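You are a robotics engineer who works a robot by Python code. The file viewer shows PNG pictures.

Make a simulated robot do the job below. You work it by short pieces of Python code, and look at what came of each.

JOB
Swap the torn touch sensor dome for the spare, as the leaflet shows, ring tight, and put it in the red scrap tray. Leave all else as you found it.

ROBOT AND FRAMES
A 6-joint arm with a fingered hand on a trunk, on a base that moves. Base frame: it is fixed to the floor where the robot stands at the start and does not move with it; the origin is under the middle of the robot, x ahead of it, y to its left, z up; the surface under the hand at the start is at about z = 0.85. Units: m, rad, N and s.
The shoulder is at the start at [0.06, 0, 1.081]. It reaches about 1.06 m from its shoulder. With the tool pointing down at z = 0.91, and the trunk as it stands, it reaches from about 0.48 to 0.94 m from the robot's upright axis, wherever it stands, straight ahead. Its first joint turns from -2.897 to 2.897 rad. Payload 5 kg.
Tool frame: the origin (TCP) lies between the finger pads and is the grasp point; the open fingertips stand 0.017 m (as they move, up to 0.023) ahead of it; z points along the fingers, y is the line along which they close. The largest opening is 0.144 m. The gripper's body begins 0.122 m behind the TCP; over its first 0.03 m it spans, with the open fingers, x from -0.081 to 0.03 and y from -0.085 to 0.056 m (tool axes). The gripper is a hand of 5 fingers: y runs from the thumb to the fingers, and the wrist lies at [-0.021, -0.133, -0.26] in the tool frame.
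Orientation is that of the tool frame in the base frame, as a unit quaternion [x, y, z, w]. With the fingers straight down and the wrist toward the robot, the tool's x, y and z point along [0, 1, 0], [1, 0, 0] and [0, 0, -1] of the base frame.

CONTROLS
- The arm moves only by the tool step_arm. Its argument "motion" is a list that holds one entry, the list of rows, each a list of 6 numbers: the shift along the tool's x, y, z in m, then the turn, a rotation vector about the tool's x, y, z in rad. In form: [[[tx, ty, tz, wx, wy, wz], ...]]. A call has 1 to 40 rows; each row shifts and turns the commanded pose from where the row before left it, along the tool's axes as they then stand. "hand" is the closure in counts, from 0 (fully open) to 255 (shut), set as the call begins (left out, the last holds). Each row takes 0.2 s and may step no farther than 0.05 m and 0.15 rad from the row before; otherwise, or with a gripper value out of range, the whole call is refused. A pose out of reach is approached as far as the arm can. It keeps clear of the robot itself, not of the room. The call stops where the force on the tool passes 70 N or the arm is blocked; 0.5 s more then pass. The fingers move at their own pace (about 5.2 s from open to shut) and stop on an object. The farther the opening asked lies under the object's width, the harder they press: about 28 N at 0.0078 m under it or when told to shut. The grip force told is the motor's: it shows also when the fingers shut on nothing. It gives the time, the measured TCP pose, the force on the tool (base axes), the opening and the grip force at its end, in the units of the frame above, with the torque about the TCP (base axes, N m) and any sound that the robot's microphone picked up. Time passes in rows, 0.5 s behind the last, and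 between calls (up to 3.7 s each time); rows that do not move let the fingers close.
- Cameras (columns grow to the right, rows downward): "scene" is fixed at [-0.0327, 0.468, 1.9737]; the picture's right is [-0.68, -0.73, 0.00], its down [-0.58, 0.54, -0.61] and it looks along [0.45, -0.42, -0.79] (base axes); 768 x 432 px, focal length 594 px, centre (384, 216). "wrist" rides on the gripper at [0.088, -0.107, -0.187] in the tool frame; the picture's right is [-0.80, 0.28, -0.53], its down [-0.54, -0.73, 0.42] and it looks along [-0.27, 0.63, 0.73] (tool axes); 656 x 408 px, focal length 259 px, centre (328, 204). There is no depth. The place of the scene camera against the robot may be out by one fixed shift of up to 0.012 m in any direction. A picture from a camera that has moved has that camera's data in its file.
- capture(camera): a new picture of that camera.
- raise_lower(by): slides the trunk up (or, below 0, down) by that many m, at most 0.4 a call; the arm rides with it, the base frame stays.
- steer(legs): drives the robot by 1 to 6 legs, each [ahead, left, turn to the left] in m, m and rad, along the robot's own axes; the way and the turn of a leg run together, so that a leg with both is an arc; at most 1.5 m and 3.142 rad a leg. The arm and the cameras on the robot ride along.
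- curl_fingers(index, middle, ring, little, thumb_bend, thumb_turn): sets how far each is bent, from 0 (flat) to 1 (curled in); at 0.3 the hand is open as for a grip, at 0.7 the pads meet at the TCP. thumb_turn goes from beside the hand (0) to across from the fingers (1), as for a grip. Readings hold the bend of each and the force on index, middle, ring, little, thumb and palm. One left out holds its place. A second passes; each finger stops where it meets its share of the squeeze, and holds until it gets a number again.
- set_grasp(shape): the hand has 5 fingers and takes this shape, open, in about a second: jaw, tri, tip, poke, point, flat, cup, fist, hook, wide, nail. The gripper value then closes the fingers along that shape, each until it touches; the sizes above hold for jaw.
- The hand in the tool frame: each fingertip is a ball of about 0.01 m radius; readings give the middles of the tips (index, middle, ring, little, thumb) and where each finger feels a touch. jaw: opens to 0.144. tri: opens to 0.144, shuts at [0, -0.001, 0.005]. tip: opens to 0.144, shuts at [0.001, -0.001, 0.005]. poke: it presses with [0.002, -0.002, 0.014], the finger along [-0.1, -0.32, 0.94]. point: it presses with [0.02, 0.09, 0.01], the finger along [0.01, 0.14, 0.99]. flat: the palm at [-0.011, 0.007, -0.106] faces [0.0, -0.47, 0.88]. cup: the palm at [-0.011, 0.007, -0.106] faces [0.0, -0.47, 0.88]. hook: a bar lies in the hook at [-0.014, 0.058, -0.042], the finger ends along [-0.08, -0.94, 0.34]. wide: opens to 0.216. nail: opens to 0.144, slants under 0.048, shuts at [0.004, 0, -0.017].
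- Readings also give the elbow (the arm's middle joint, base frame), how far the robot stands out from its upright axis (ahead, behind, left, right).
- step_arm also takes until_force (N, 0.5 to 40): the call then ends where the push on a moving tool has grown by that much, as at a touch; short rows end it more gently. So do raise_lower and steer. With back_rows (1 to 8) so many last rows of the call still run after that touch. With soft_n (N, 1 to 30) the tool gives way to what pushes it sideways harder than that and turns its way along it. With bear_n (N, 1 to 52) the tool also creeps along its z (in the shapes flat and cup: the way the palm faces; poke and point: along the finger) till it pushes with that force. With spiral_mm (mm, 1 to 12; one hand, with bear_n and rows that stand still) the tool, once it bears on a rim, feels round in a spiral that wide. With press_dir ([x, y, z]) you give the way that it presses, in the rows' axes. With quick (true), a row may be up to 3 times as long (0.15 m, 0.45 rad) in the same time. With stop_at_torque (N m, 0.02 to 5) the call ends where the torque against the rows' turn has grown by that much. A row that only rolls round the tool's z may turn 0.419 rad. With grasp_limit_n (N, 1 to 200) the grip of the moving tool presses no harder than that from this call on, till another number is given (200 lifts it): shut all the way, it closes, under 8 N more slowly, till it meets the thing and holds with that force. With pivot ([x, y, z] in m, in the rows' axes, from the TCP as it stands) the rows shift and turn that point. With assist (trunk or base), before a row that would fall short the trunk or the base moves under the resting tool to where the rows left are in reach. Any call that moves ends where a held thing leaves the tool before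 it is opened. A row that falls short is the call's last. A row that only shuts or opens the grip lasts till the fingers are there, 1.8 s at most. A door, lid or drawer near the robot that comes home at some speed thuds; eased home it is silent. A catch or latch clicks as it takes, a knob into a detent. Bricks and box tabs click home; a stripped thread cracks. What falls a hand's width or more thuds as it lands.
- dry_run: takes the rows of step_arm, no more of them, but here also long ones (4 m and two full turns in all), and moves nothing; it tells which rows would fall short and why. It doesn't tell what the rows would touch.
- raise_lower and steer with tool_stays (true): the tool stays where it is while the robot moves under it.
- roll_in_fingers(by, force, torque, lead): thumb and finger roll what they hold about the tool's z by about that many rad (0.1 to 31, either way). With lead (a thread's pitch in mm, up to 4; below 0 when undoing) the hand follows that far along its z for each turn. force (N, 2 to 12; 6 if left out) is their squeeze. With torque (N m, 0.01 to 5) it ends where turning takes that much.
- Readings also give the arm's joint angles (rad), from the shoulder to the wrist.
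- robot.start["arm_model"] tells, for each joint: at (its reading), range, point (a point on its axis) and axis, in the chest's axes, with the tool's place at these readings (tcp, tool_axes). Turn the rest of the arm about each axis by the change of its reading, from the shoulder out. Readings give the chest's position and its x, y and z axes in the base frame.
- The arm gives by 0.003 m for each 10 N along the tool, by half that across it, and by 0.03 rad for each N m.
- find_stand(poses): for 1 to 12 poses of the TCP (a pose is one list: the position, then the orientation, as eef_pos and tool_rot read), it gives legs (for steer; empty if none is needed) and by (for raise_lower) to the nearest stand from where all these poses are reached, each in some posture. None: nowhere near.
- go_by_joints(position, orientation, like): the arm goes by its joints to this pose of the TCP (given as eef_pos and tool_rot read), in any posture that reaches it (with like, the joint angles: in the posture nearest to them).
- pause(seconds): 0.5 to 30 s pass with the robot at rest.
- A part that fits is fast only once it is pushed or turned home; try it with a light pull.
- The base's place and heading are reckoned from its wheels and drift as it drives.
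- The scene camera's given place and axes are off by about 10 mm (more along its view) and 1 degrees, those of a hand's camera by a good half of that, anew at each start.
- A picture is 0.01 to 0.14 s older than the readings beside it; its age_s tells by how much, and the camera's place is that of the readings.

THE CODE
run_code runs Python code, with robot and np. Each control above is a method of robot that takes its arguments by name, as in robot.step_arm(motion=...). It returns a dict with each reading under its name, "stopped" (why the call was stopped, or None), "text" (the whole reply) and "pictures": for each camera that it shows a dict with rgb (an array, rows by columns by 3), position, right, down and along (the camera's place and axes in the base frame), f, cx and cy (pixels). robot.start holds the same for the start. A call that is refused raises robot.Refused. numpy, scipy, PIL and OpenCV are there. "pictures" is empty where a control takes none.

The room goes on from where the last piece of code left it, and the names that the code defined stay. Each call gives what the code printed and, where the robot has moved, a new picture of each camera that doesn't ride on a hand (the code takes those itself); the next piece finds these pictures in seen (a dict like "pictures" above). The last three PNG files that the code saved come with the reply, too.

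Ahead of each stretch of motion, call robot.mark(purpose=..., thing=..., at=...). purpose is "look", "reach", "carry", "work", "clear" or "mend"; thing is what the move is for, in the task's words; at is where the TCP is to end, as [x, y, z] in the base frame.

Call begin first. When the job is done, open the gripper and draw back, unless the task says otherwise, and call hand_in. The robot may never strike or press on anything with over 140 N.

Request:
begin()

```text
The code runs in /workdir/runs/start0.
t: 0.0
eef_pos: [0.3759, -0.3435, 1.0522]
tool_rot: [0.707, 0.707, 0.0, 0.0]
force: [-0.1, -0.4, 0.2]
torque: [-0.01, -0.05, 0.01]
finger_gap: 0.1436
grip_force: 0.0
shape: jaw
bend: [0.3, 0.3, 0.3, 0.3, 0.3, 0.97]
finger forces: [0.0, 0.1, 0.0, 0.0, 0.0, 0.1]
fingertips: [[0.0092, 0.0804, 0.005], [-0.0163, 0.0816, 0.0054], [-0.0389, 0.0825, 0.0002], [-0.0616, 0.0802, -0.0256], [0.0002, -0.0828, 0.003]]
joint angles: [1.108, -0.072, 0.0, 2.044, 0.394, 1.145, -1.77]
elbow: [0.0655, -0.0133, 1.438]
trunk travel left (down, up): [-0.49, 0.1]
robot x, y, heading: [-0.0005, -0.0011, -0.003]
stands out: [0.483, 0.319, 0.319, 0.432]
chest position: [0.0006, -0.0005, 1.0817]
chest axes: [[1.0, 0.0, -0.0002], [0.0, 1.0, 0.0004], [0.0002, -0.0004, 1.0]]
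at 0 s; pictures: scene
```

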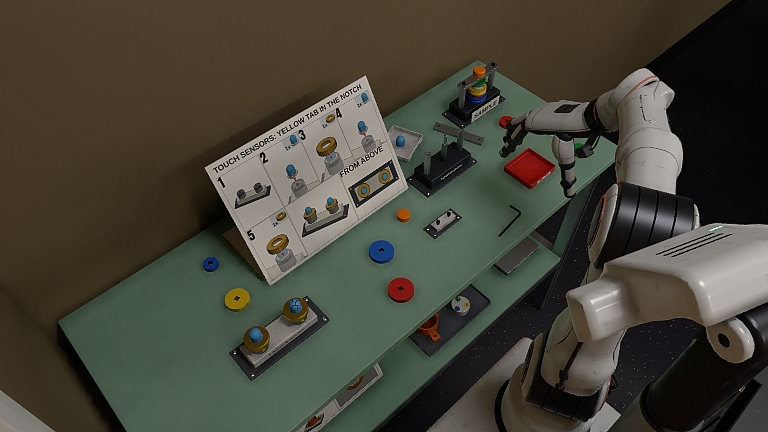

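```python
from PIL import Image
import cv2, json
print(robot.start.keys())
print(robot.start['text'])
print(robot.start['arm_model'])
p=robot.capture(camera='scene')['pictures']['scene']
print({k:v for k,v in p.items() if k!='rgb'})
def crop(rgb,x0,y0,x1,y1,s,name):
    Image.fromarray(rgb[y0:y1,x0:x1]).resize((int((x1-x0)*s),int((y1-y0)*s)),Image.LANCZOS).save(name)
crop(p['rgb'],190,60,430,300,5,'a.png')
crop(p['rgb'],200,260,360,400,7,'b.png')
w=robot.capture(camera='wrist')['pictures']['wrist']
print({k:v for k,v in w.items() if k!='rgb'})
crop(w['rgb'],0,0,656,408,2,'c.png')
```

```text
dict_keys(['stopped', 'text', 't', 'eef_pos', 'tool_rot', 'force', 'torque', 'finger_gap', 'grip_force', 'shape', 'bend', 'finger forces', 'fingertips', 'joint angles', 'elbow', 'trunk travel left (down, up)', 'robot x, y, heading', 'stands out', 'chest position', 'chest axes', 'pictures', 'arm_model'])
t: 0.0
eef_pos: [0.3759, -0.3435, 1.0522]
tool_rot: [0.707, 0.707, 0.0, 0.0]
force: [-0.1, -0.4, 0.2]
torque: [-0.01, -0.05, 0.01]
finger_gap: 0.1436
grip_force: 0.0
shape: jaw
bend: [0.3, 0.3, 0.3, 0.3, 0.3, 0.97]
finger forces: [0.0, 0.1, 0.0, 0.0, 0.0, 0.1]
fingertips: [[0.0092, 0.0804, 0.005], [-0.0163, 0.0816, 0.0054], [-0.0389, 0.0825, 0.0002], [-0.0616, 0.0802, -0.0256], [0.0002, -0.0828, 0.003]]
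joint angles: [1.108, -0.072, 0.0, 2.044, 0.394, 1.145, -1.77]
elbow: [0.0655, -0.0133, 1.438]
trunk travel left (down, up): [-0.49, 0.1]
robot x, y, heading: [-0.0005, -0.0011, -0.003]
stands out: [0.483, 0.319, 0.319, 0.432]
chest position: [0.0006, -0.0005, 1.0817]
chest axes: [[1.0, 0.0, -0.0002], [0.0, 1.0, 0.0004], [0.0002, -0.0004, 1.0]]
{'at': [1.10741, -0.07121, 0.0, 2.04343, 0.39479, 1.14511, -1.76924], 'range': [[-2.86234, 2.86234], [-1.46608, 2.05949], [0.0, 0.0], [0.03491, 2.56563], [-2.86234, 2.86234], [-2.86234, 2.86234], [-3.00197, 3.00197]], 'point': [[0.0598, 0.0004, -0.1714], [0.0598, 0.0005, 0.0003], [0.0564, 0.0073, 0.1061], [0.066, -0.0118, 0.3559], [0.1268, -0.1336, 0.3407], [0.2416, -0.3634, 0.2318], [0.2837, -0.3634, 0.1759]], 'axis': [[0.0002, -0.0004, -1.0], [0.8946, 0.4469, 0.0], [0.0, 0.0, 0.0], [0.8946, 0.4469, 0.0], [0.4115, -0.8236, -0.3903], [0.979, -0.171, 0.1114], [0.6017, -0.0006, -0.7987]], 'slides': [False, False, False, False, False, False, False], 'tcp': [0.3749, -0.3423, -0.0284], 'tool_axes': [[0.0003, 1.0, -0.0005], [1.0, -0.0003, -0.0002], [-0.0002, -0.0005, -1.0]]}
{'position': array([-0.0327,  0.468 ,  1.9737]), 'right': array([-0.6844, -0.7291,  0.    ]), 'down': array([-0.5774,  0.5421, -0.6105]), 'along': array([ 0.4451, -0.4178, -0.792 ]), 'f': 593.5, 'cx': 384.0, 'cy': 216.0, 'age_s': 0.046}
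{'position': array([ 0.2693, -0.2553,  1.2387]), 'right': array([ 0.285 , -0.7956,  0.5346]), 'down': array([-0.7249, -0.5438, -0.4229]), 'along': array([ 0.6271, -0.267 , -0.7317]), 'f': 259.2, 'cx': 328.0, 'cy': 204.0, 'age_s': 0.044}
at 0 s; pictures: a.png, b.png, c.png
```

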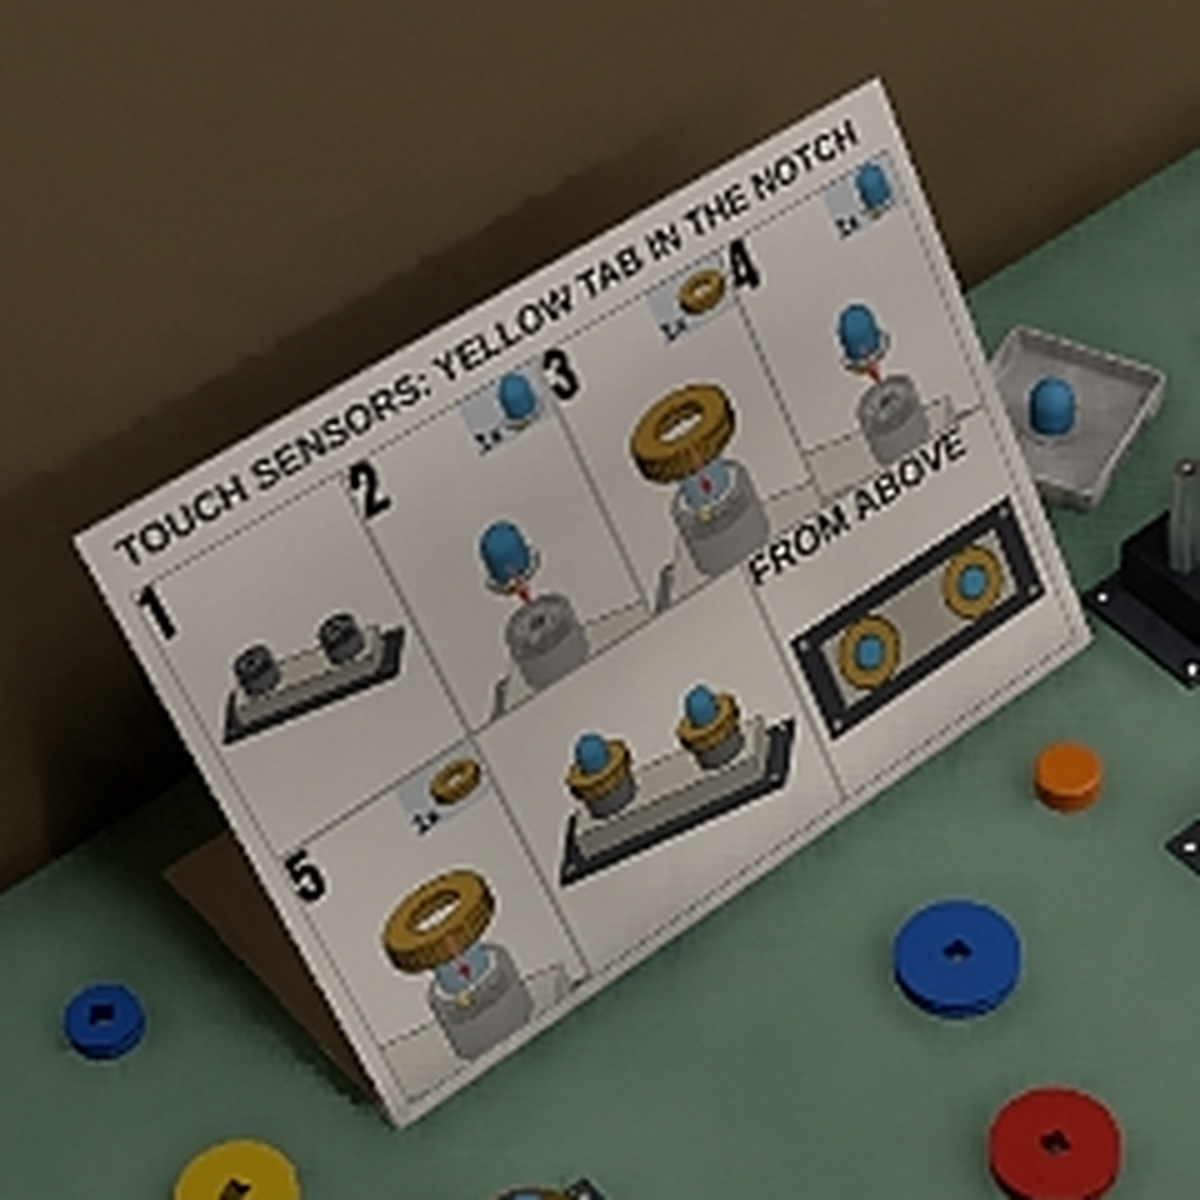

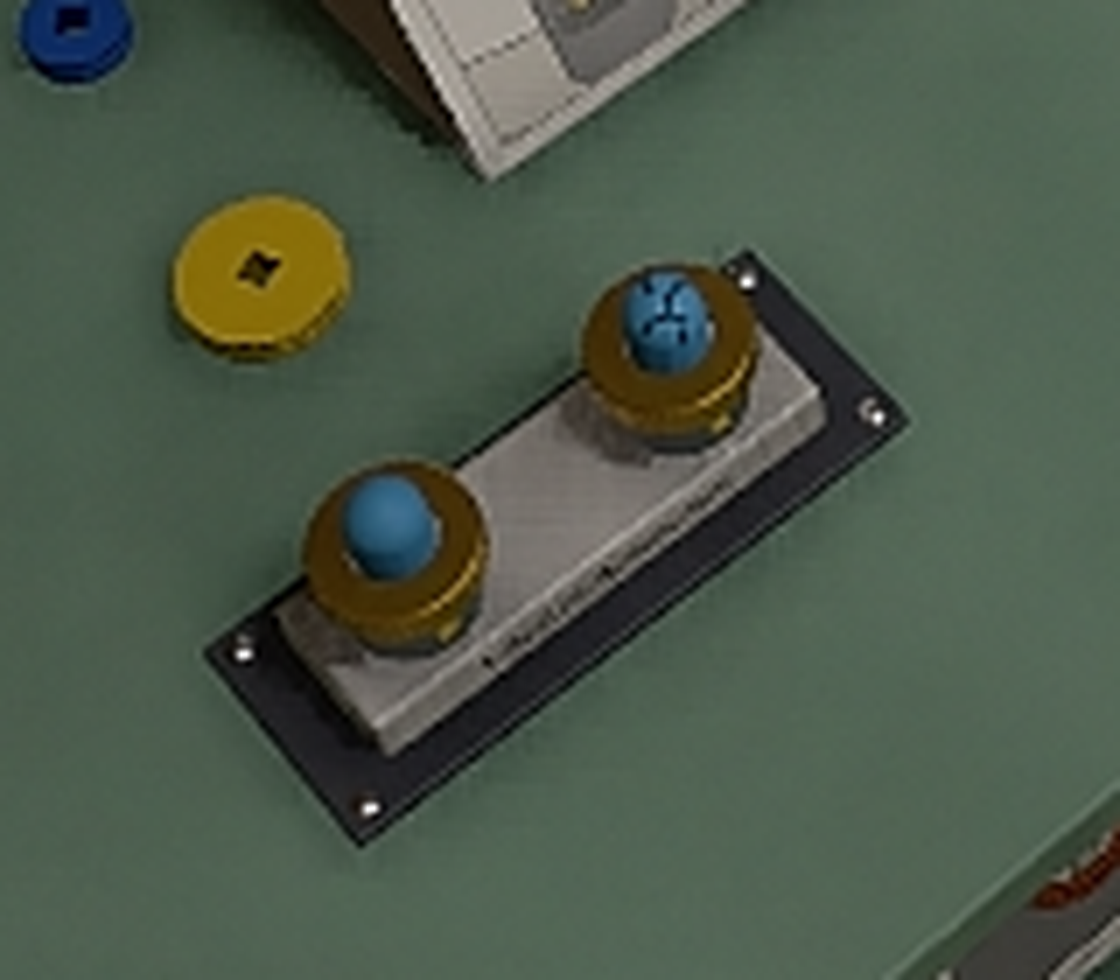

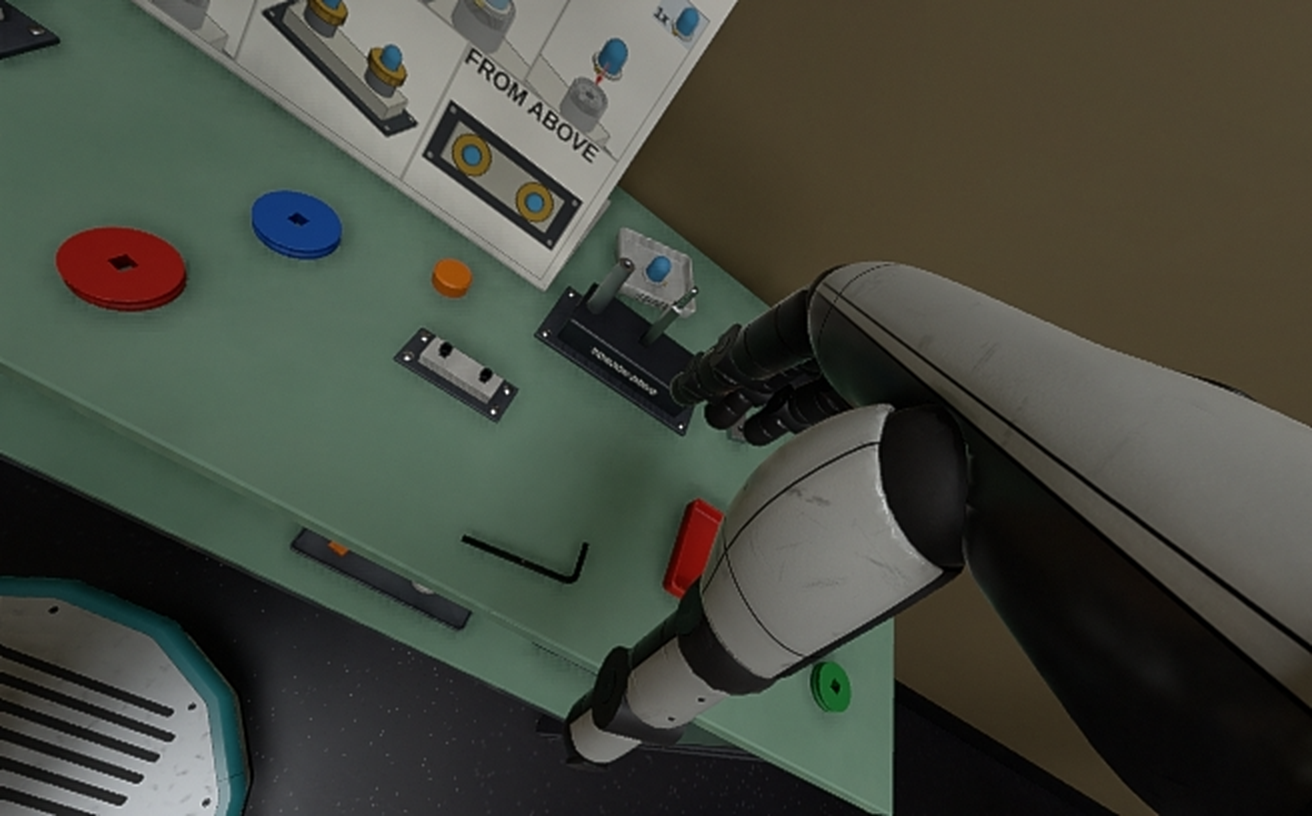

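```python
def cap(cam,n=8):
    ps=[robot.capture(camera=cam)['pictures'][cam] for _ in range(n)]
    p=dict(ps[-1]); p['rgb']=np.clip(np.mean([q['rgb'].astype(float) for q in ps],0)+.5,0,255).astype(np.uint8)
    return p
def ray(p,u,v):
    d=p['along']+p['right']*(u-p['cx'])/p['f']+p['down']*(v-p['cy'])/p['f']
    return d/np.linalg.norm(d)
def onz(p,u,v,z):
    d=ray(p,u,v); return p['position']+d*(z-p['position'][2])/d[2]
def proj(p,X):
    d=np.asarray(X)-p['position']; zz=d@p['along']
    return np.stack([p['cx']+p['f']*(d@p['right'])/zz,p['cy']+p['f']*(d@p['down'])/zz],-1)
def tri(obs):
    A=np.zeros((3,3));b=np.zeros(3)
    for p,u,v in obs:
        d=ray(p,u,v);M=np.eye(3)-np.outer(d,d);A+=M;b+=M@p['position']
    X=np.linalg.solve(A,b)
    return X,[np.round(proj(p,X)-[u,v],1) for p,u,v in obs]
def crop(rgb,x0,y0,x1,y1,s,name,g=1.0):
    im=(255*(rgb[y0:y1,x0:x1]/255.)**g).astype(np.uint8)
    Image.fromarray(im).resize((int((x1-x0)*s),int((y1-y0)*s)),Image.BICUBIC).save(name)
np.set_printoptions(precision=4,suppress=True,linewidth=150)
S0=cap('scene',12);W0=cap('wrist',12)
crop(S0['rgb'],370,50,610,250,5,'a.png',.7)
crop(S0['rgb'],270,285,335,340,16,'b.png',.7)
crop(W0['rgb'],290,100,370,170,14,'c.png',.7)
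print(robot.capture(camera='wrist')['text'])
```

```text
taken
at 0 s; pictures: a.png, b.png, c.png
```

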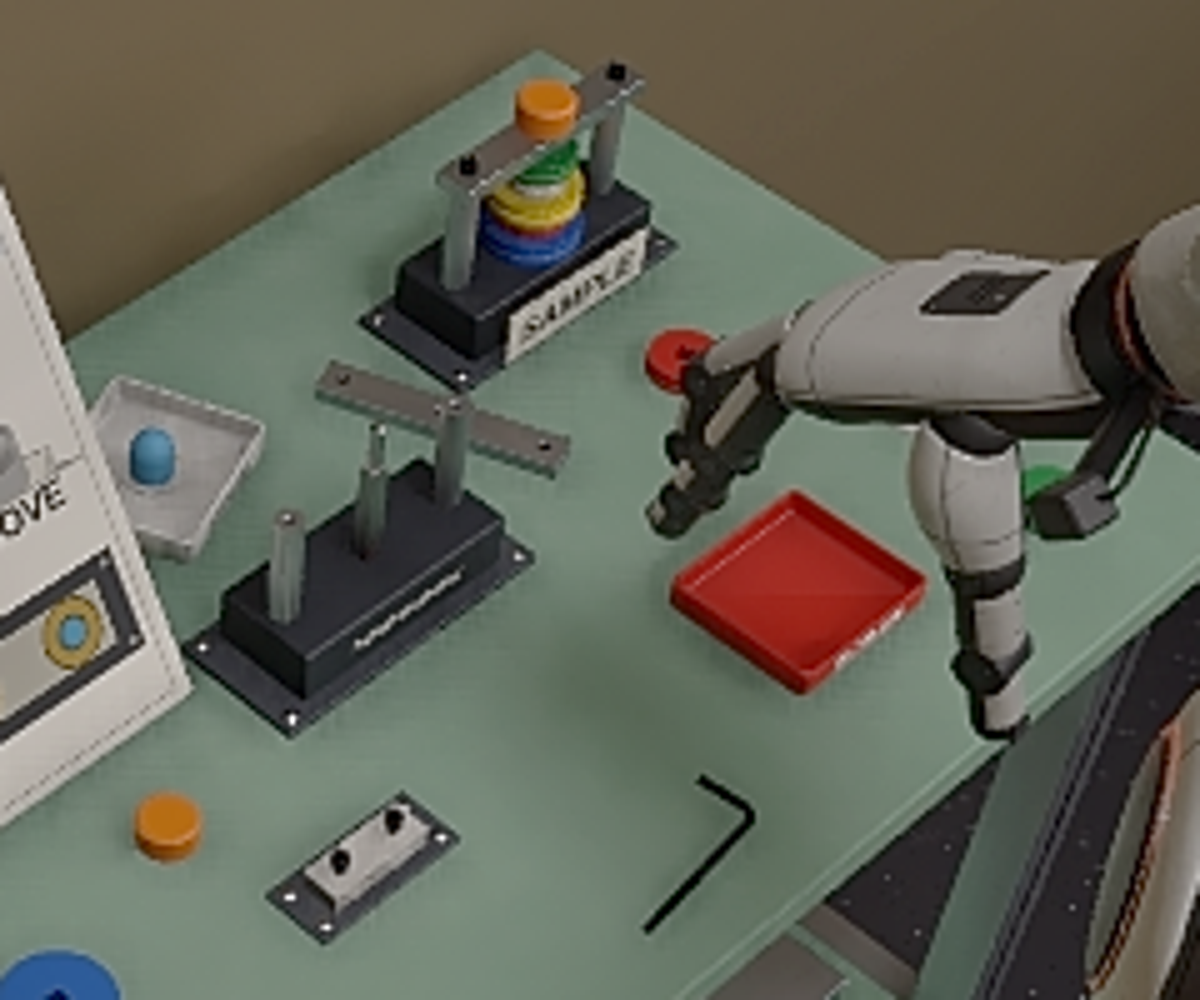

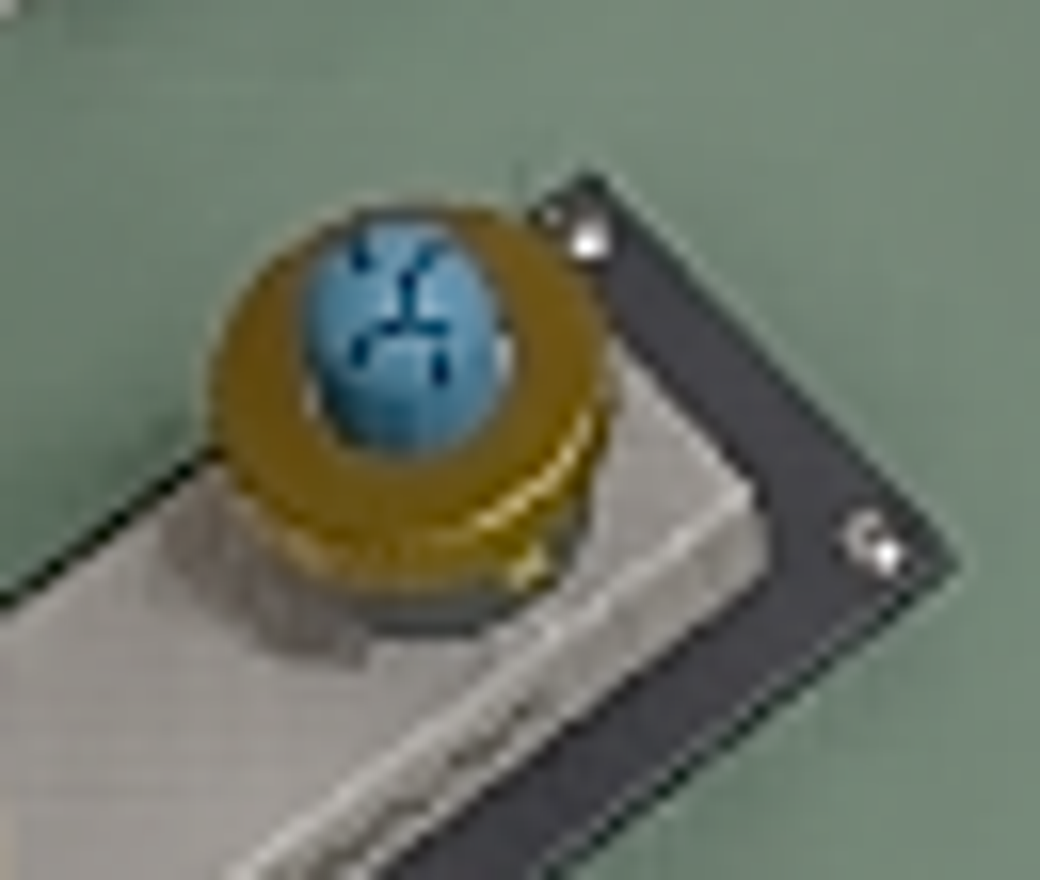

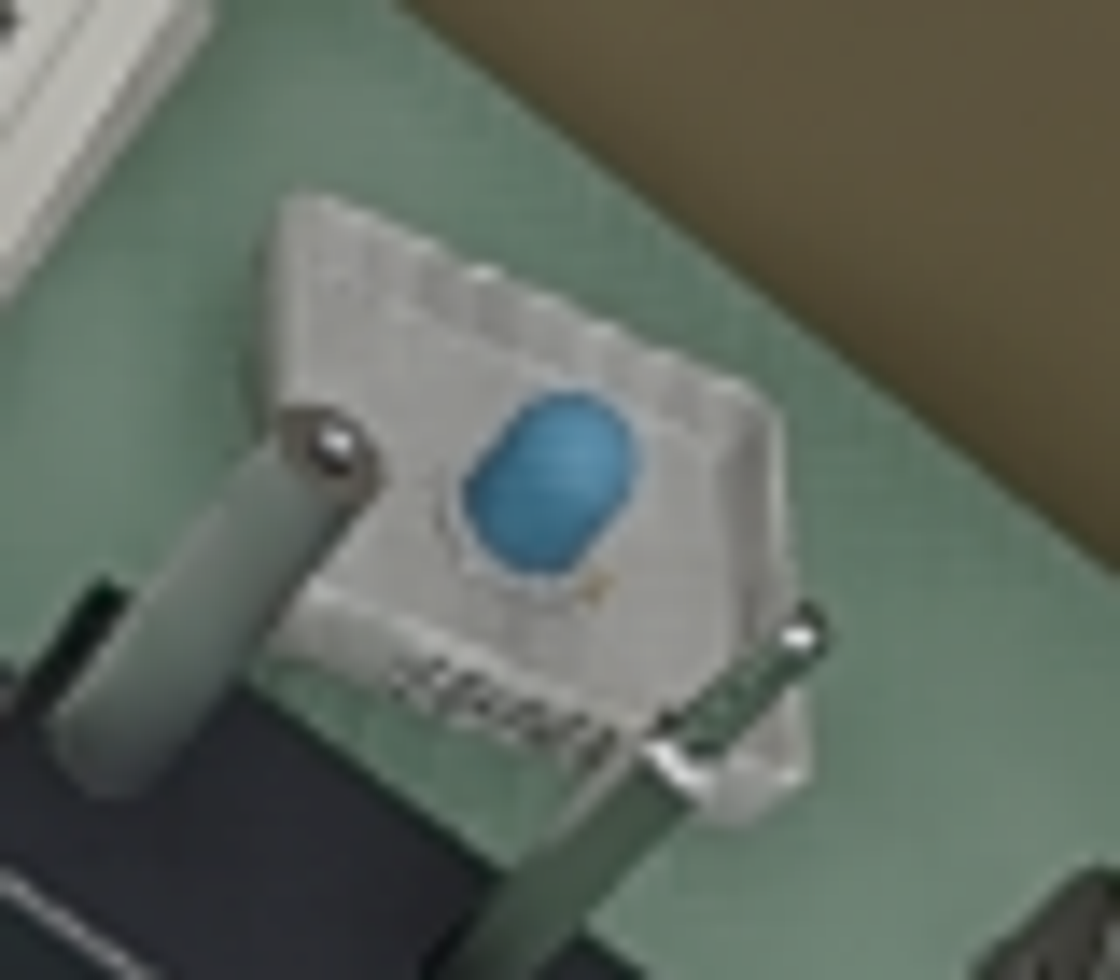

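```python
pairs={'red':((401,288.3),(61,131)),'blue':((381.3,250),(148.7,109.3)),'orange':((403.7,214),(226,137)),
's1':((410.4,179.4),(285.5,147.5)),'s2':((428.4,193.8),(272.5,167)),'s3':((473.6,161.4),(340.5,213.5)),
'hex1':((499.2,236.2),(231.5,269)),'hex2':((510,205.6),(292.5,272)),
'post':((427.5,153.6),(290+330/14,100+445/14)),'shaft':((445.5,135.6),(290+800/14,100+632/14)),
'spare':((400.5,139.5),(290+572/14,100+452/14)),'platecorner':((270+958/16,285+565/16),(30,20.5)),
'traycorner':((370+120/5,50+378/5),(290+300/14,100+195/14)),'traycorner2':((370+263/5,50+425/5),(290+775/14,100+395/14)),'leafbr':((408,188),(272.5,145))}
for k,(a,b) in pairs.items():
    print(k,*tri([(S0,*a),(W0,*b)]))
for k,(u,v,z) in {'torn':(295.5,308,.91),'good':(256.5,338,.91),'redtray':(529.5,169,.855),'rt1':(504.5,167,.865),'rt2':(529,148.5,.865),'rt3':(555,165.5,.865),'rt4':(531,186,.865),'pl1':(329.8,320.3,.853),'pl2':(307,295.7,.853),'pl3':(229,353.5,.853),'pl4':(251.5,381,.853),'leafbl':(270,286,.85),'leafbr':(408,188,.85),'yellow':(237,298,.86),'tbl1':(58,322,.85),'tbl2':(478,60,.85),'edge':(330,402,.85),'edge2':(550,218,.85)}.items():
    print(k,onz(S0,u,v,z))
for z in (1.0,1.05,1.1,1.15): print(z,onz(S0,204.6,167.6,z),onz(S0,365.6,75.2,z))
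print(robot.start['stands out'])
```

```text
red [ 0.44   -0.0191  0.8462] [array([-2.6, -3.6]), array([-6.2,  5.5])]
blue [ 0.5428 -0.0577  0.8493] [array([-1.9, -4. ]), array([-5.3,  4.2])]
orange [ 0.5799 -0.1674  0.8546] [array([-1.4, -4.2]), array([-5. ,  3.7])]
s1 [ 0.6476 -0.2601  0.8524] [array([-0.5, -4.3]), array([-4.7,  2.7])]
s2 [ 0.5864 -0.2604  0.8499] [array([-1. , -4.5]), array([-5.2,  3.5])]
s3 [ 0.5716 -0.4127  0.8679] [array([ 0.1, -4.7]), array([-5.7,  2.5])]
hex1 [ 0.393  -0.2984  0.8245] [array([-3.4, -3.3]), array([-3.9,  7. ])]
hex2 [ 0.4319 -0.3854  0.8346] [array([-2.8, -4. ]), array([-4.2,  6.2])]
post [ 0.6138 -0.2809  0.9555] [array([ 0.2, -4.1]), array([-5.4,  2.3])]
shaft [ 0.6073 -0.335   0.9819] [array([ 0.7, -3.8]), array([-5.3,  1.6])]
spare [ 0.7442 -0.3218  0.8801] [array([ 0.5, -4. ]), array([-4.4,  1.5])]
platecorner [0.5266 0.1295 0.8385] [array([ -8.5, -18.4]), array([-31.5,  16.4])]
traycorner [ 0.726  -0.2782  0.9306] [array([-0. ,  7.6]), array([ 8.4, -4.2])]
traycorner2 [ 0.6663 -0.3215  0.9594] [array([ 1.3, -6.3]), array([-8.3,  2.2])]
leafbr [ 0.6336 -0.237   0.8502] [array([-0.7, -4.5]), array([-4.9,  3. ])]
torn [0.5163 0.198  0.91  ]
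good [0.5162 0.2944 0.91  ]
redtray [ 0.4533 -0.494   0.855 ]
rt1 [ 0.4963 -0.4448  0.865 ]
rt2 [ 0.4945 -0.541   0.865 ]
rt3 [ 0.4123 -0.5417  0.865 ]
rt4 [ 0.4112 -0.4435  0.865 ]
pl1 [0.4734 0.149  0.853 ]
pl2 [0.5525 0.1469 0.853 ]
pl3 [0.5557 0.3458 0.853 ]
pl4 [0.477  0.3464 0.853 ]
leafbl [0.6286 0.1899 0.85  ]
leafbr [ 0.622  -0.2282  0.85  ]
yellow [0.647  0.2617 0.86  ]
tbl1 [0.8626 0.5671 0.85  ]
tbl2 [ 0.8364 -0.7344  0.85  ]
edge [0.3403 0.2605 0.85  ]
edge2 [ 0.3235 -0.4092  0.85  ]
1.0 [0.8844 0.151  1.    ] [ 0.875  -0.3201  1.    ]
1.05 [0.8373 0.1673 1.05  ] [ 0.8284 -0.2796  1.05  ]
1.1 [0.7902 0.1836 1.1   ] [ 0.7818 -0.2392  1.1   ]
1.15 [0.7431 0.1999 1.15  ] [ 0.7352 -0.1987  1.15  ]
[0.483, 0.319, 0.319, 0.432]
at 0 s; pictures: none, as the robot has not moved
```

```python
from scipy.spatial.transform import Rotation as Rot, Slerp
from scipy.optimize import least_squares
AM=robot.start['arm_model']
q0=np.array(AM['at']);PT=np.array(AM['point']);AX=np.array(AM['axis']);RG=np.array(AM['range'])
CH=np.array(robot.start['chest position'])
def fk(q,pts=False):
    p=np.array(AM['tcp']);R=np.array(AM['tool_axes']).T;P=PT.copy()
    for i in range(6,-1,-1):
        if i==2: continue
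        r=Rot.from_rotvec(AX[i]/np.linalg.norm(AX[i])*(q[i]-q0[i])).as_matrix()
        p=PT[i]+r@(p-PT[i]);R=r@R
        P[i+1:]=PT[i]+(P[i+1:]-PT[i])@r.T
    return (p+CH,R,P+CH) if pts else (p+CH,R)
def Ryaw(deg):
    a=np.radians(deg);c,s=np.cos(a),np.sin(a)
    return np.array([[-s,c,0],[c,s,0],[0,0,-1.]]).T
IDX=[0,1,3,4,5,6]
def ik(p,R,qi):
    def f(x):
        q=np.zeros(7);q[IDX]=x;pp,RR=fk(q)
        return np.r_[pp-p,0.3*Rot.from_matrix(RR@R.T).as_rotvec()]
    s=least_squares(f,np.clip(np.array(qi)[IDX],RG[IDX,0]+1e-3,RG[IDX,1]-1e-3),bounds=(RG[IDX,0],RG[IDX,1]))
    q=np.zeros(7);q[IDX]=s.x;return q,np.linalg.norm(s.fun)
t=onz(W0,332.6,142.1,.855)-onz(W0,327.7,136.8,.855);print('tab',t,np.degrees(np.arctan2(t[1],t[0])))
for name,T in (('sensor',[.52,.19,.905]),('spare',[.744,-.322,.875]),('tray',[.453,-.494,.88])):
    q=q0.copy()
    for s in np.linspace(0,1,15): q,e=ik(np.array(robot.start['eef_pos'])*(1-s)+np.array(T)*s,Ryaw(0),q)
    qc=q.copy();print(name)
    for sg in (1,-1):
        q=qc.copy()
        for a in range(0,181,5):
            q,e=ik(np.array(T),Ryaw(sg*a),q)
            if a%20==0 or e>1e-3: print(sg*a,np.round(q,2),round(e,4))
            if e>1e-3: break
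```

```text
tab [-0.0046 -0.0163  0.    ] -105.88094353522374
sensor
0 [-0.48  0.04  0.    2.33 -1.12  0.38  1.29] 0.0
20 [-0.35  0.03  0.    2.34 -0.03  0.14 -0.04] 0.0
40 [-0.23  0.08  0.    2.29  0.91  0.38 -1.45] 0.0
60 [-0.15  0.16  0.    2.18  0.82  0.69 -1.86] 0.0
80 [-0.12  0.27  0.    2.04  0.62  0.98 -2.15] 0.0
100 [-0.12  0.38  0.    1.89  0.41  1.25 -2.41] 0.0
120 [-0.16  0.48  0.    1.73  0.19  1.5  -2.67] 0.0
140 [-0.21  0.57  0.    1.58 -0.03  1.73 -2.95] 0.0
145 [-0.23  0.59  0.    1.56 -0.09  1.77 -3.  ] 0.0043
0 [-0.48  0.04  0.    2.33 -1.12  0.38  1.29] 0.0
-20 [-0.58  0.1   0.    2.26 -1.19  0.71  1.55] 0.0
-40 [-0.65  0.2   0.    2.14 -1.15  1.01  1.69] 0.0
-60 [-0.67  0.3   0.    1.99 -1.09  1.28  1.79] 0.0
-80 [-0.65  0.41  0.    1.83 -1.04  1.53  1.89] 0.0
-100 [-0.61  0.51  0.    1.68 -0.98  1.75  1.98] 0.0
-120 [-0.56  0.6   0.    1.54 -0.92  1.94  2.1 ] 0.0
-140 [-0.49  0.66  0.    1.44 -0.82  2.07  2.26] 0.0
-160 [-0.42  0.69  0.    1.39 -0.68  2.11  2.48] 0.0
-180 [-0.34  0.68  0.    1.4  -0.49  2.06  2.75] 0.0
spare
0 [ 0.56  0.77  0.    1.33  0.47  0.66 -1.19] 0.0
20 [ 0.6   0.88  0.    1.13  0.44  0.99 -1.62] 0.0
40 [ 0.62  1.06  0.    0.82  0.29  1.39 -1.96] 0.0
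60 [ 0.61  1.39  0.    0.21  0.02  1.93 -2.29] 0.0081
0 [ 0.56  0.77  0.    1.33  0.47  0.66 -1.19] 0.0
-20 [ 0.49  0.71  0.    1.44  0.14  0.42 -0.45] 0.0
-40 [ 0.42  0.7   0.    1.46 -0.56  0.46  0.52] 0.0
-60 [ 0.35  0.74  0.    1.39 -0.91  0.73  1.03] 0.0
-80 [ 0.29  0.83  0.    1.23 -1.03  1.06  1.23] 0.0
-100 [ 0.27  0.97  0.    0.97 -1.11  1.45  1.32] 0.0
-120 [ 0.26  1.23  0.    0.5  -1.25  1.95  1.24] 0.0
-125 [ 0.26  1.39  0.    0.21 -1.38  2.18  1.1 ] 0.0023
tray
0 [ 1.1   0.58  0.    1.64  0.6   0.93 -1.93] 0.0
20 [ 1.11  0.7   0.    1.44  0.41  1.25 -2.21] 0.0
40 [ 1.1   0.83  0.    1.22  0.18  1.58 -2.5 ] 0.0
60 [ 1.06  0.96  0.    0.98 -0.07  1.91 -2.83] 0.0
70 [ 1.04  1.02  0.    0.87 -0.21  2.06 -3.  ] 0.0035
0 [ 1.1   0.58  0.    1.64  0.6   0.93 -1.93] 0.0
-20 [ 1.06  0.48  0.    1.8   0.75  0.61 -1.59] 0.0
-40 [ 0.99  0.42  0.    1.9   0.65  0.31 -1.03] 0.0
-60 [ 0.9   0.39  0.    1.94 -0.53  0.22  0.53] 0.0
-80 [ 0.81  0.41  0.    1.9  -1.06  0.49  1.25] 0.0
-100 [ 0.74  0.48  0.    1.8  -1.12  0.81  1.47] 0.0
-120 [ 0.7   0.57  0.    1.65 -1.11  1.14  1.58] 0.0
-140 [ 0.68  0.69  0.    1.46 -1.1   1.45  1.66] 0.0
-160 [ 0.7   0.82  0.    1.23 -1.1   1.77  1.71] 0.0
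-180 [ 0.73  0.95  0.    0.99 -1.13  2.09  1.75] 0.0
at 0 s; pictures: none, as the robot has not moved
```

```python
LAST=robot.start
CMD=[np.array(robot.start['eef_pos']),Rot.from_quat(robot.start['tool_rot']).as_matrix()]
VIEWS={}
def pose(r=None):
    r=r or LAST; return np.array(r['eef_pos']),Rot.from_quat(r['tool_rot']).as_matrix()
def yaw_of(R): return np.degrees(np.arctan2(R[1,1],R[0,1]))
def rows_from(poses,start):
    p,R=start;rows=[]
    for pp,RR in poses:
        rows.append([float(v) for v in np.r_[R.T@(pp-p),Rot.from_matrix(R.T@RR).as_rotvec()]]);p,R=pp,RR
    return rows
def path(wps,start,v=0.03,w=0.11,rnd=0.03,ease=True):
    P=[start[0]]+[np.array(a,float) for a,b in wps];Rs=[start[1]]+[Ryaw(b) if np.isscalar(b) else b for a,b in wps]
    L=[max(np.linalg.norm(P[i+1]-P[i])/v,np.linalg.norm(Rot.from_matrix(Rs[i].T@Rs[i+1]).as_rotvec())/w,1e-3) for i in range(len(P)-1)]
    T=np.r_[0,np.cumsum(L)];sl=Slerp(T,Rot.from_matrix(np.array(Rs)));P=np.array(P)
    n=int(np.ceil(T[-1]))+(2 if ease else 0)
    wt=np.ones(n)
    if ease and n>=4: wt[[0,-1]]=.35;wt[[1,-2]]=.72
    ts=np.minimum(np.cumsum(wt)/wt.sum()*T[-1],T[-1]);out=[]
    for t in ts:
        h=min(rnd/v,t,T[-1]-t);tt=np.clip(np.linspace(t-h,t+h,9),0,T[-1])
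        out.append((np.array([np.interp(tt,T,P[:,k]).mean() for k in range(3)]),sl(tt).mean().as_matrix()))
    return out
def show(r,full=False):
    if full: print(r['text']);return
    p,R=pose(r)
    print('t',r['t'],'pos',p,'yaw %.1f'%yaw_of(R),'z',R[:,2],'F',r['force'],'T',r['torque'],'gap',r['finger_gap'],'grip',r['grip_force'],'ff',r['finger forces'],'stop',r['stopped'])
    for k in r:
        if k not in robot.start: print('   ',k,r[k])
def go(wps,v=0.03,w=0.11,rnd=0.03,ease=True,full=False,**kw):
    global LAST
    st=pose();rows=rows_from(path(wps,st,v,w,rnd,ease),st)
    assert len(rows)<=40,len(rows)
    LAST=robot.step_arm(motion=[rows],**kw);show(LAST,full);return LAST
def view(name,n=8):
    p=cap('wrist',n);p['r']={k:v for k,v in LAST.items() if k!='pictures'};VIEWS[name]=p;return p
W0['r']={k:v for k,v in robot.start.items() if k!='pictures'};VIEWS['w0']=W0
robot.mark(purpose='reach',thing='ring of the torn touch sensor dome',at=[0.52,0.19,0.905])
LAST=robot.set_grasp(shape='tip');show(LAST,True)
r=go([([0.435,-0.07,1.02],0)],hand=110,full=True)
print(r['pictures'].keys())
W1=view('w1');crop(W1['rgb'],0,0,656,408,2,'a.png',.8)
S1=cap('scene');S1['r']=W1['r']
```

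```text
t: 0.9
eef_pos: [0.3757, -0.3435, 1.0525]
tool_rot: [0.708, 0.707, 0.0, 0.0]
force: [-0.3, 0.3, 0.2]
torque: [-0.01, 0.0, 0.0]
finger_gap: 0.1402
grip_force: 0.1
shape: tip
bend: [0.32, 0.9, 0.94, 0.93, 0.31, 0.97]
finger forces: [0.1, 0.1, 0.0, 0.0, 0.0, 0.1]
fingertips: [[0.0011, 0.0762, 0.0064], [-0.0126, -0.0057, -0.0598], [-0.0371, -0.0098, -0.0763], [-0.0517, -0.0128, -0.0808], [0.0002, -0.0828, 0.003]]
joint angles: [1.108, -0.073, 0.0, 2.044, 0.396, 1.143, -1.768]
elbow: [0.0655, -0.0133, 1.438]
trunk travel left (down, up): [-0.49, 0.1]
robot x, y, heading: [-0.0005, -0.0011, -0.003]
stands out: [0.465, 0.319, 0.319, 0.432]
chest position: [0.0005, -0.0005, 1.0817]
chest axes: [[1.0, 0.0, -0.0001], [0.0, 1.0, 0.0004], [0.0001, -0.0004, 1.0]]
t: 3.0
eef_pos: [0.4143, -0.1539, 1.028]
tool_rot: [0.708, 0.706, -0.003, 0.002]
force: [-0.4, 0.0, -0.5]
torque: [-0.04, 0.01, -0.03]
finger_gap: 0.0808
grip_force: 0.0
shape: tip
bend: [0.47, 0.93, 0.95, 0.96, 0.48, 1.0]
finger forces: [0.0, 0.1, 0.0, 0.0, 0.0, 0.0]
fingertips: [[0.0005, 0.0503, 0.0055], [-0.0135, -0.0046, -0.0666], [-0.035, -0.0097, -0.0782], [-0.0508, -0.0116, -0.0867], [0.0, -0.0516, 0.0031]]
joint angles: [0.665, -0.422, 0.0, 2.41, 0.38, 0.826, -1.251]
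elbow: [-0.0254, 0.067, 1.4173]
out of reach, approached as far as the arm can: row 9 (row 9: the arm would meet the robot's body; short by 0.028 m and 0.0 rad)
joints allow a turn about the tool's z of: [0.0, -1.571]
trunk travel left (down, up): [-0.49, 0.1]
robot x, y, heading: [-0.0005, -0.0011, -0.003]
stands out: [0.493, 0.319, 0.319, 0.319]
chest position: [0.0005, 0.0015, 1.081]
chest axes: [[1.0, -0.0001, 0.0], [0.0001, 1.0, -0.0002], [0.0, 0.0002, 1.0]]
dict_keys([])
at 3 s; pictures: scene, a.png
```

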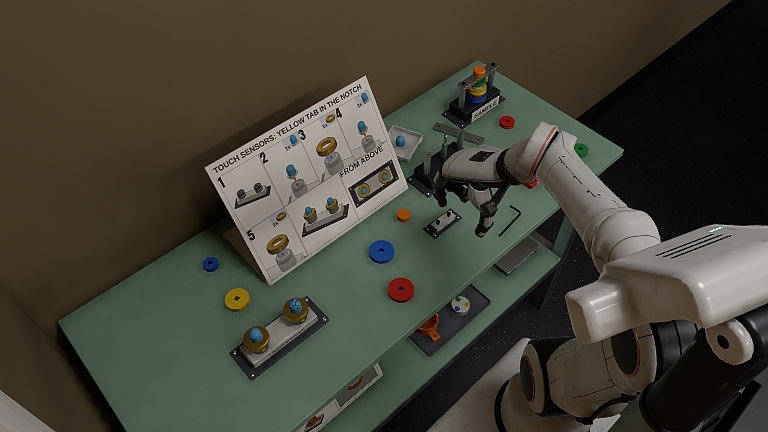

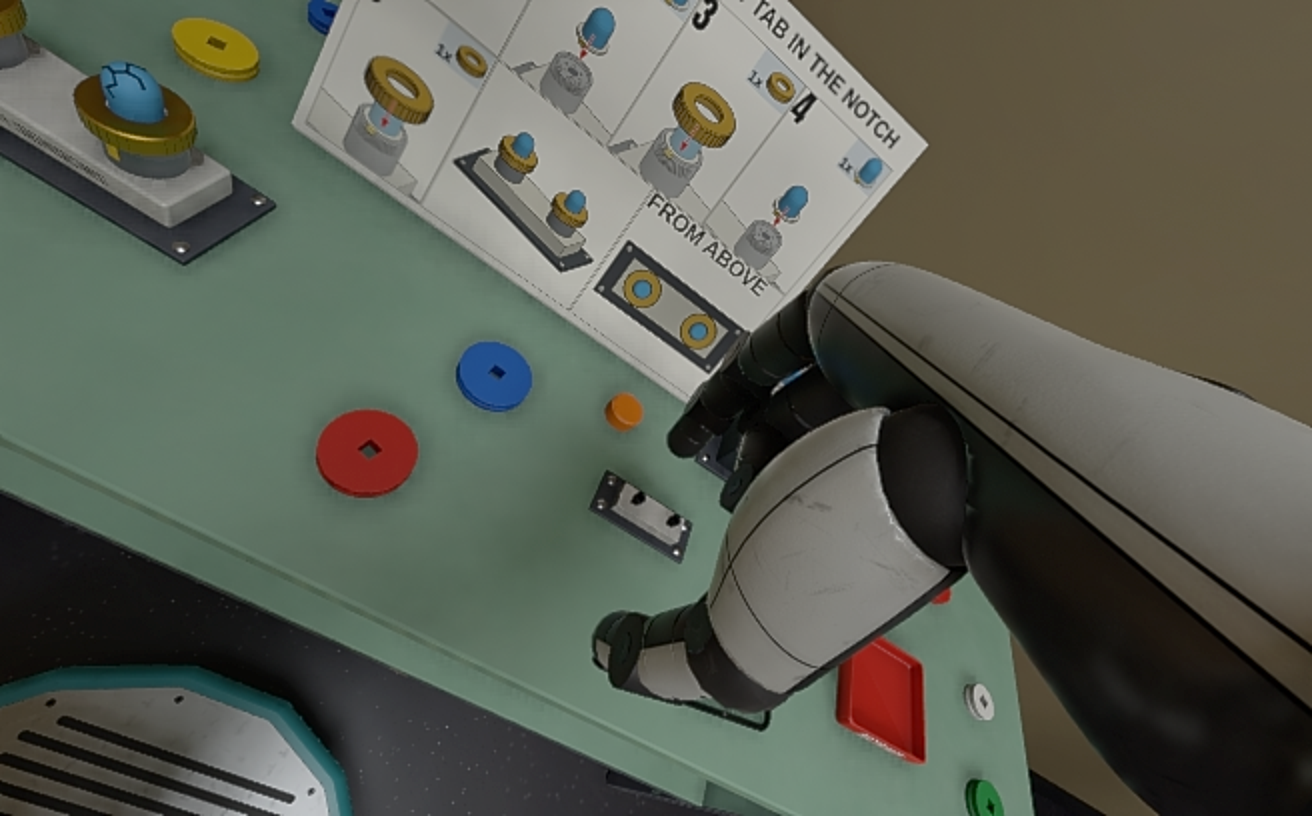

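```python
def dry(wps,v=0.03,w=0.11,rnd=0.03,ease=True):
    st=pose();rows=rows_from(path(wps,st,v,w,rnd,ease),st)
    r=robot.dry_run(motion=[rows]);print(len(rows),r['text']);return r
r=dry([([0.49,-0.07,1.02],0),([0.505,0.08,1.0],0)]);print(r)
dry([([0.49,-0.07,1.02],0),([0.505,0.08,1.0],0),([0.515,0.18,.97],-10),([0.515,0.18,.9],-20)])
dry([([0.49,-0.07,1.02],0),([0.505,0.08,1.0],0),([0.515,0.18,.97],0),([0.515,0.18,.9],0)])
crop(W1['rgb'],0,0,150,140,8,'a.png',.7)
crop(W1['rgb'],140,0,470,200,4,'b.png',.8)
```

```text
11 every row is in reach
fingertips at the last pose, as now bent (base frame): [[0.557, 0.081, 0.997], [0.501, 0.067, 1.07], [0.496, 0.045, 1.081], [0.494, 0.029, 1.09], [0.454, 0.08, 0.999]]
{'stopped': None, 'text': 'every row is in reach\nfingertips at the last pose, as now bent (base frame): [[0.557, 0.081, 0.997], [0.501, 0.067, 1.07], [0.496, 0.045, 1.081], [0.494, 0.029, 1.09], [0.454, 0.08, 0.999]]', 'every row is in reach': '', 'fingertips at the last pose, as now bent (base frame)': [[0.557, 0.081, 0.997], [0.501, 0.067, 1.07], [0.496, 0.045, 1.081], [0.494, 0.029, 1.09], [0.454, 0.08, 0.999]], 'pictures': {}}
17 every row is in reach
fingertips at the last pose, as now bent (base frame): [[0.564, 0.164, 0.898], [0.506, 0.171, 0.971], [0.494, 0.151, 0.982], [0.487, 0.137, 0.99], [0.467, 0.199, 0.9]]
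17 every row is in reach
fingertips at the last pose, as now bent (base frame): [[0.567, 0.182, 0.898], [0.511, 0.168, 0.971], [0.506, 0.146, 0.981], [0.504, 0.13, 0.99], [0.464, 0.181, 0.9]]
at 3 s; pictures: scene, a.png, b.png
```

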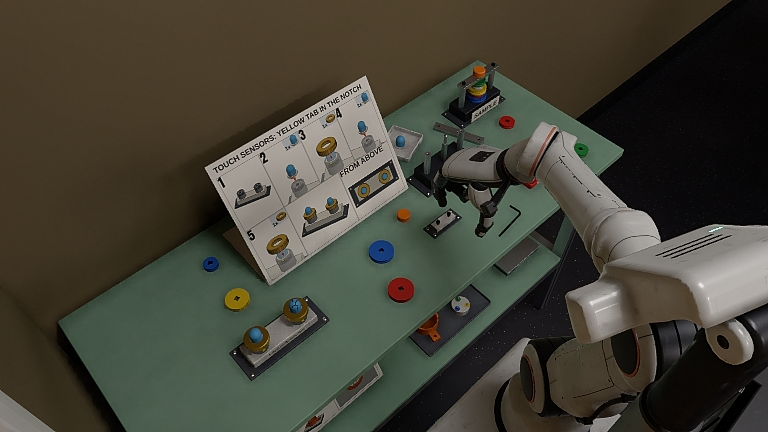

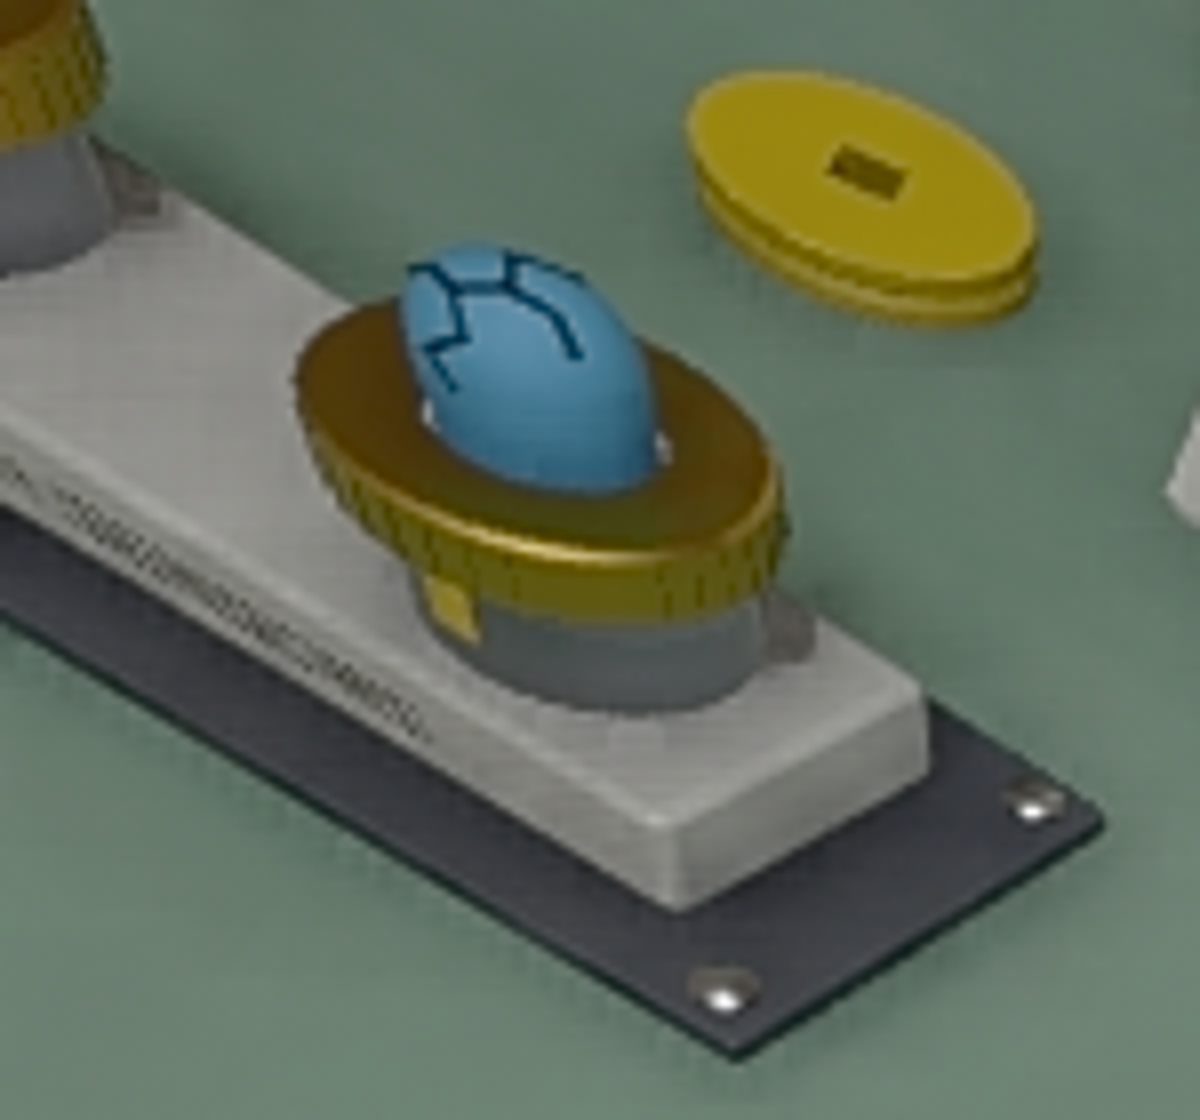

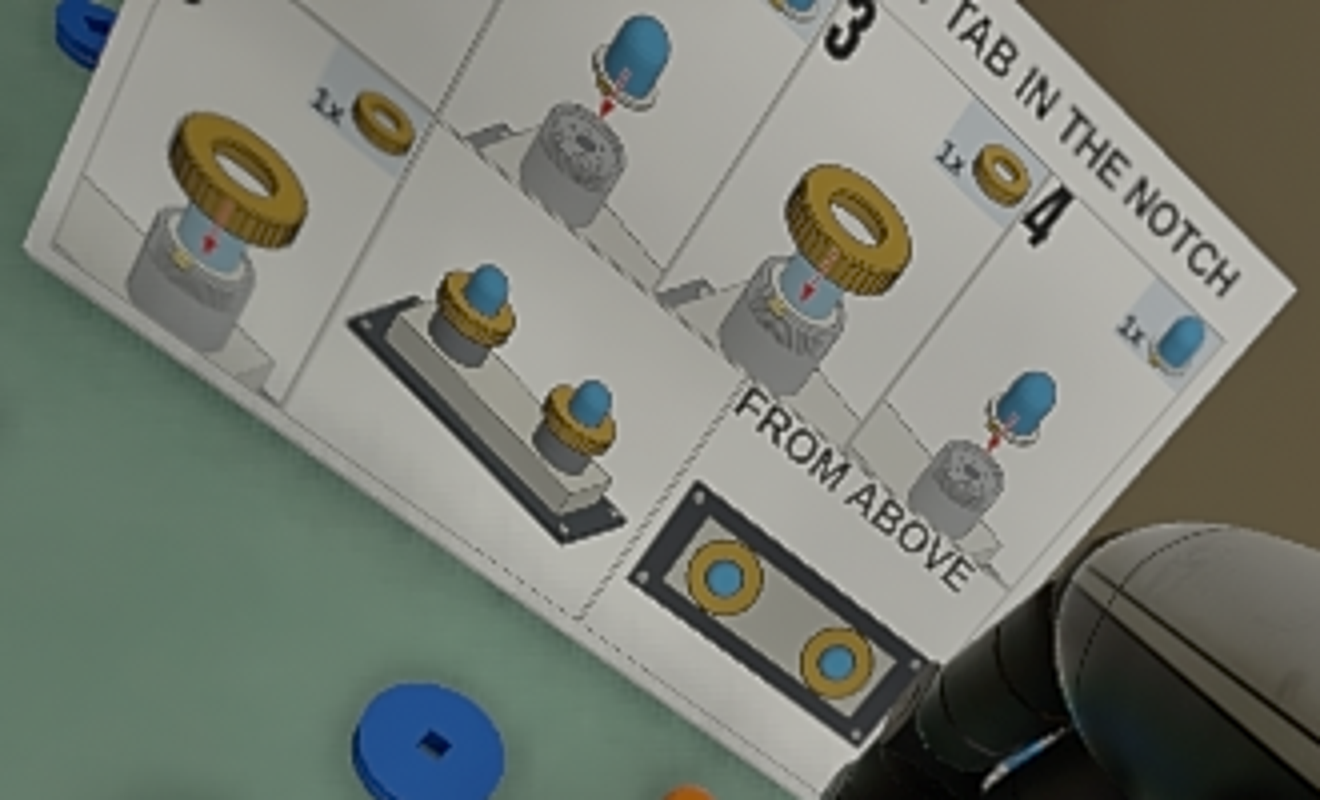

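```python
r=go([([0.49,-0.06,1.015],0),([0.505,0.085,0.985],0)])
W2=view('w2');crop(W2['rgb'],0,0,656,408,2,'a.png',.8)
S2=cap('scene');S2['r']=W2['r']
```

```text
t 6.4 pos [0.506  0.0861 0.9876] yaw 0.4 z [ 0.0028  0.0085 -1.    ] F [0.8, 0.0, -0.9] T [-0.01, 0.0, 0.02] gap 0.0808 grip 0.0 ff [0.0, 0.0, 0.0, 0.1, 0.0, 0.0] stop None
    joints allow a turn about the tool's z of [0.0, 0.0]
at 6 s; pictures: scene, a.png
```

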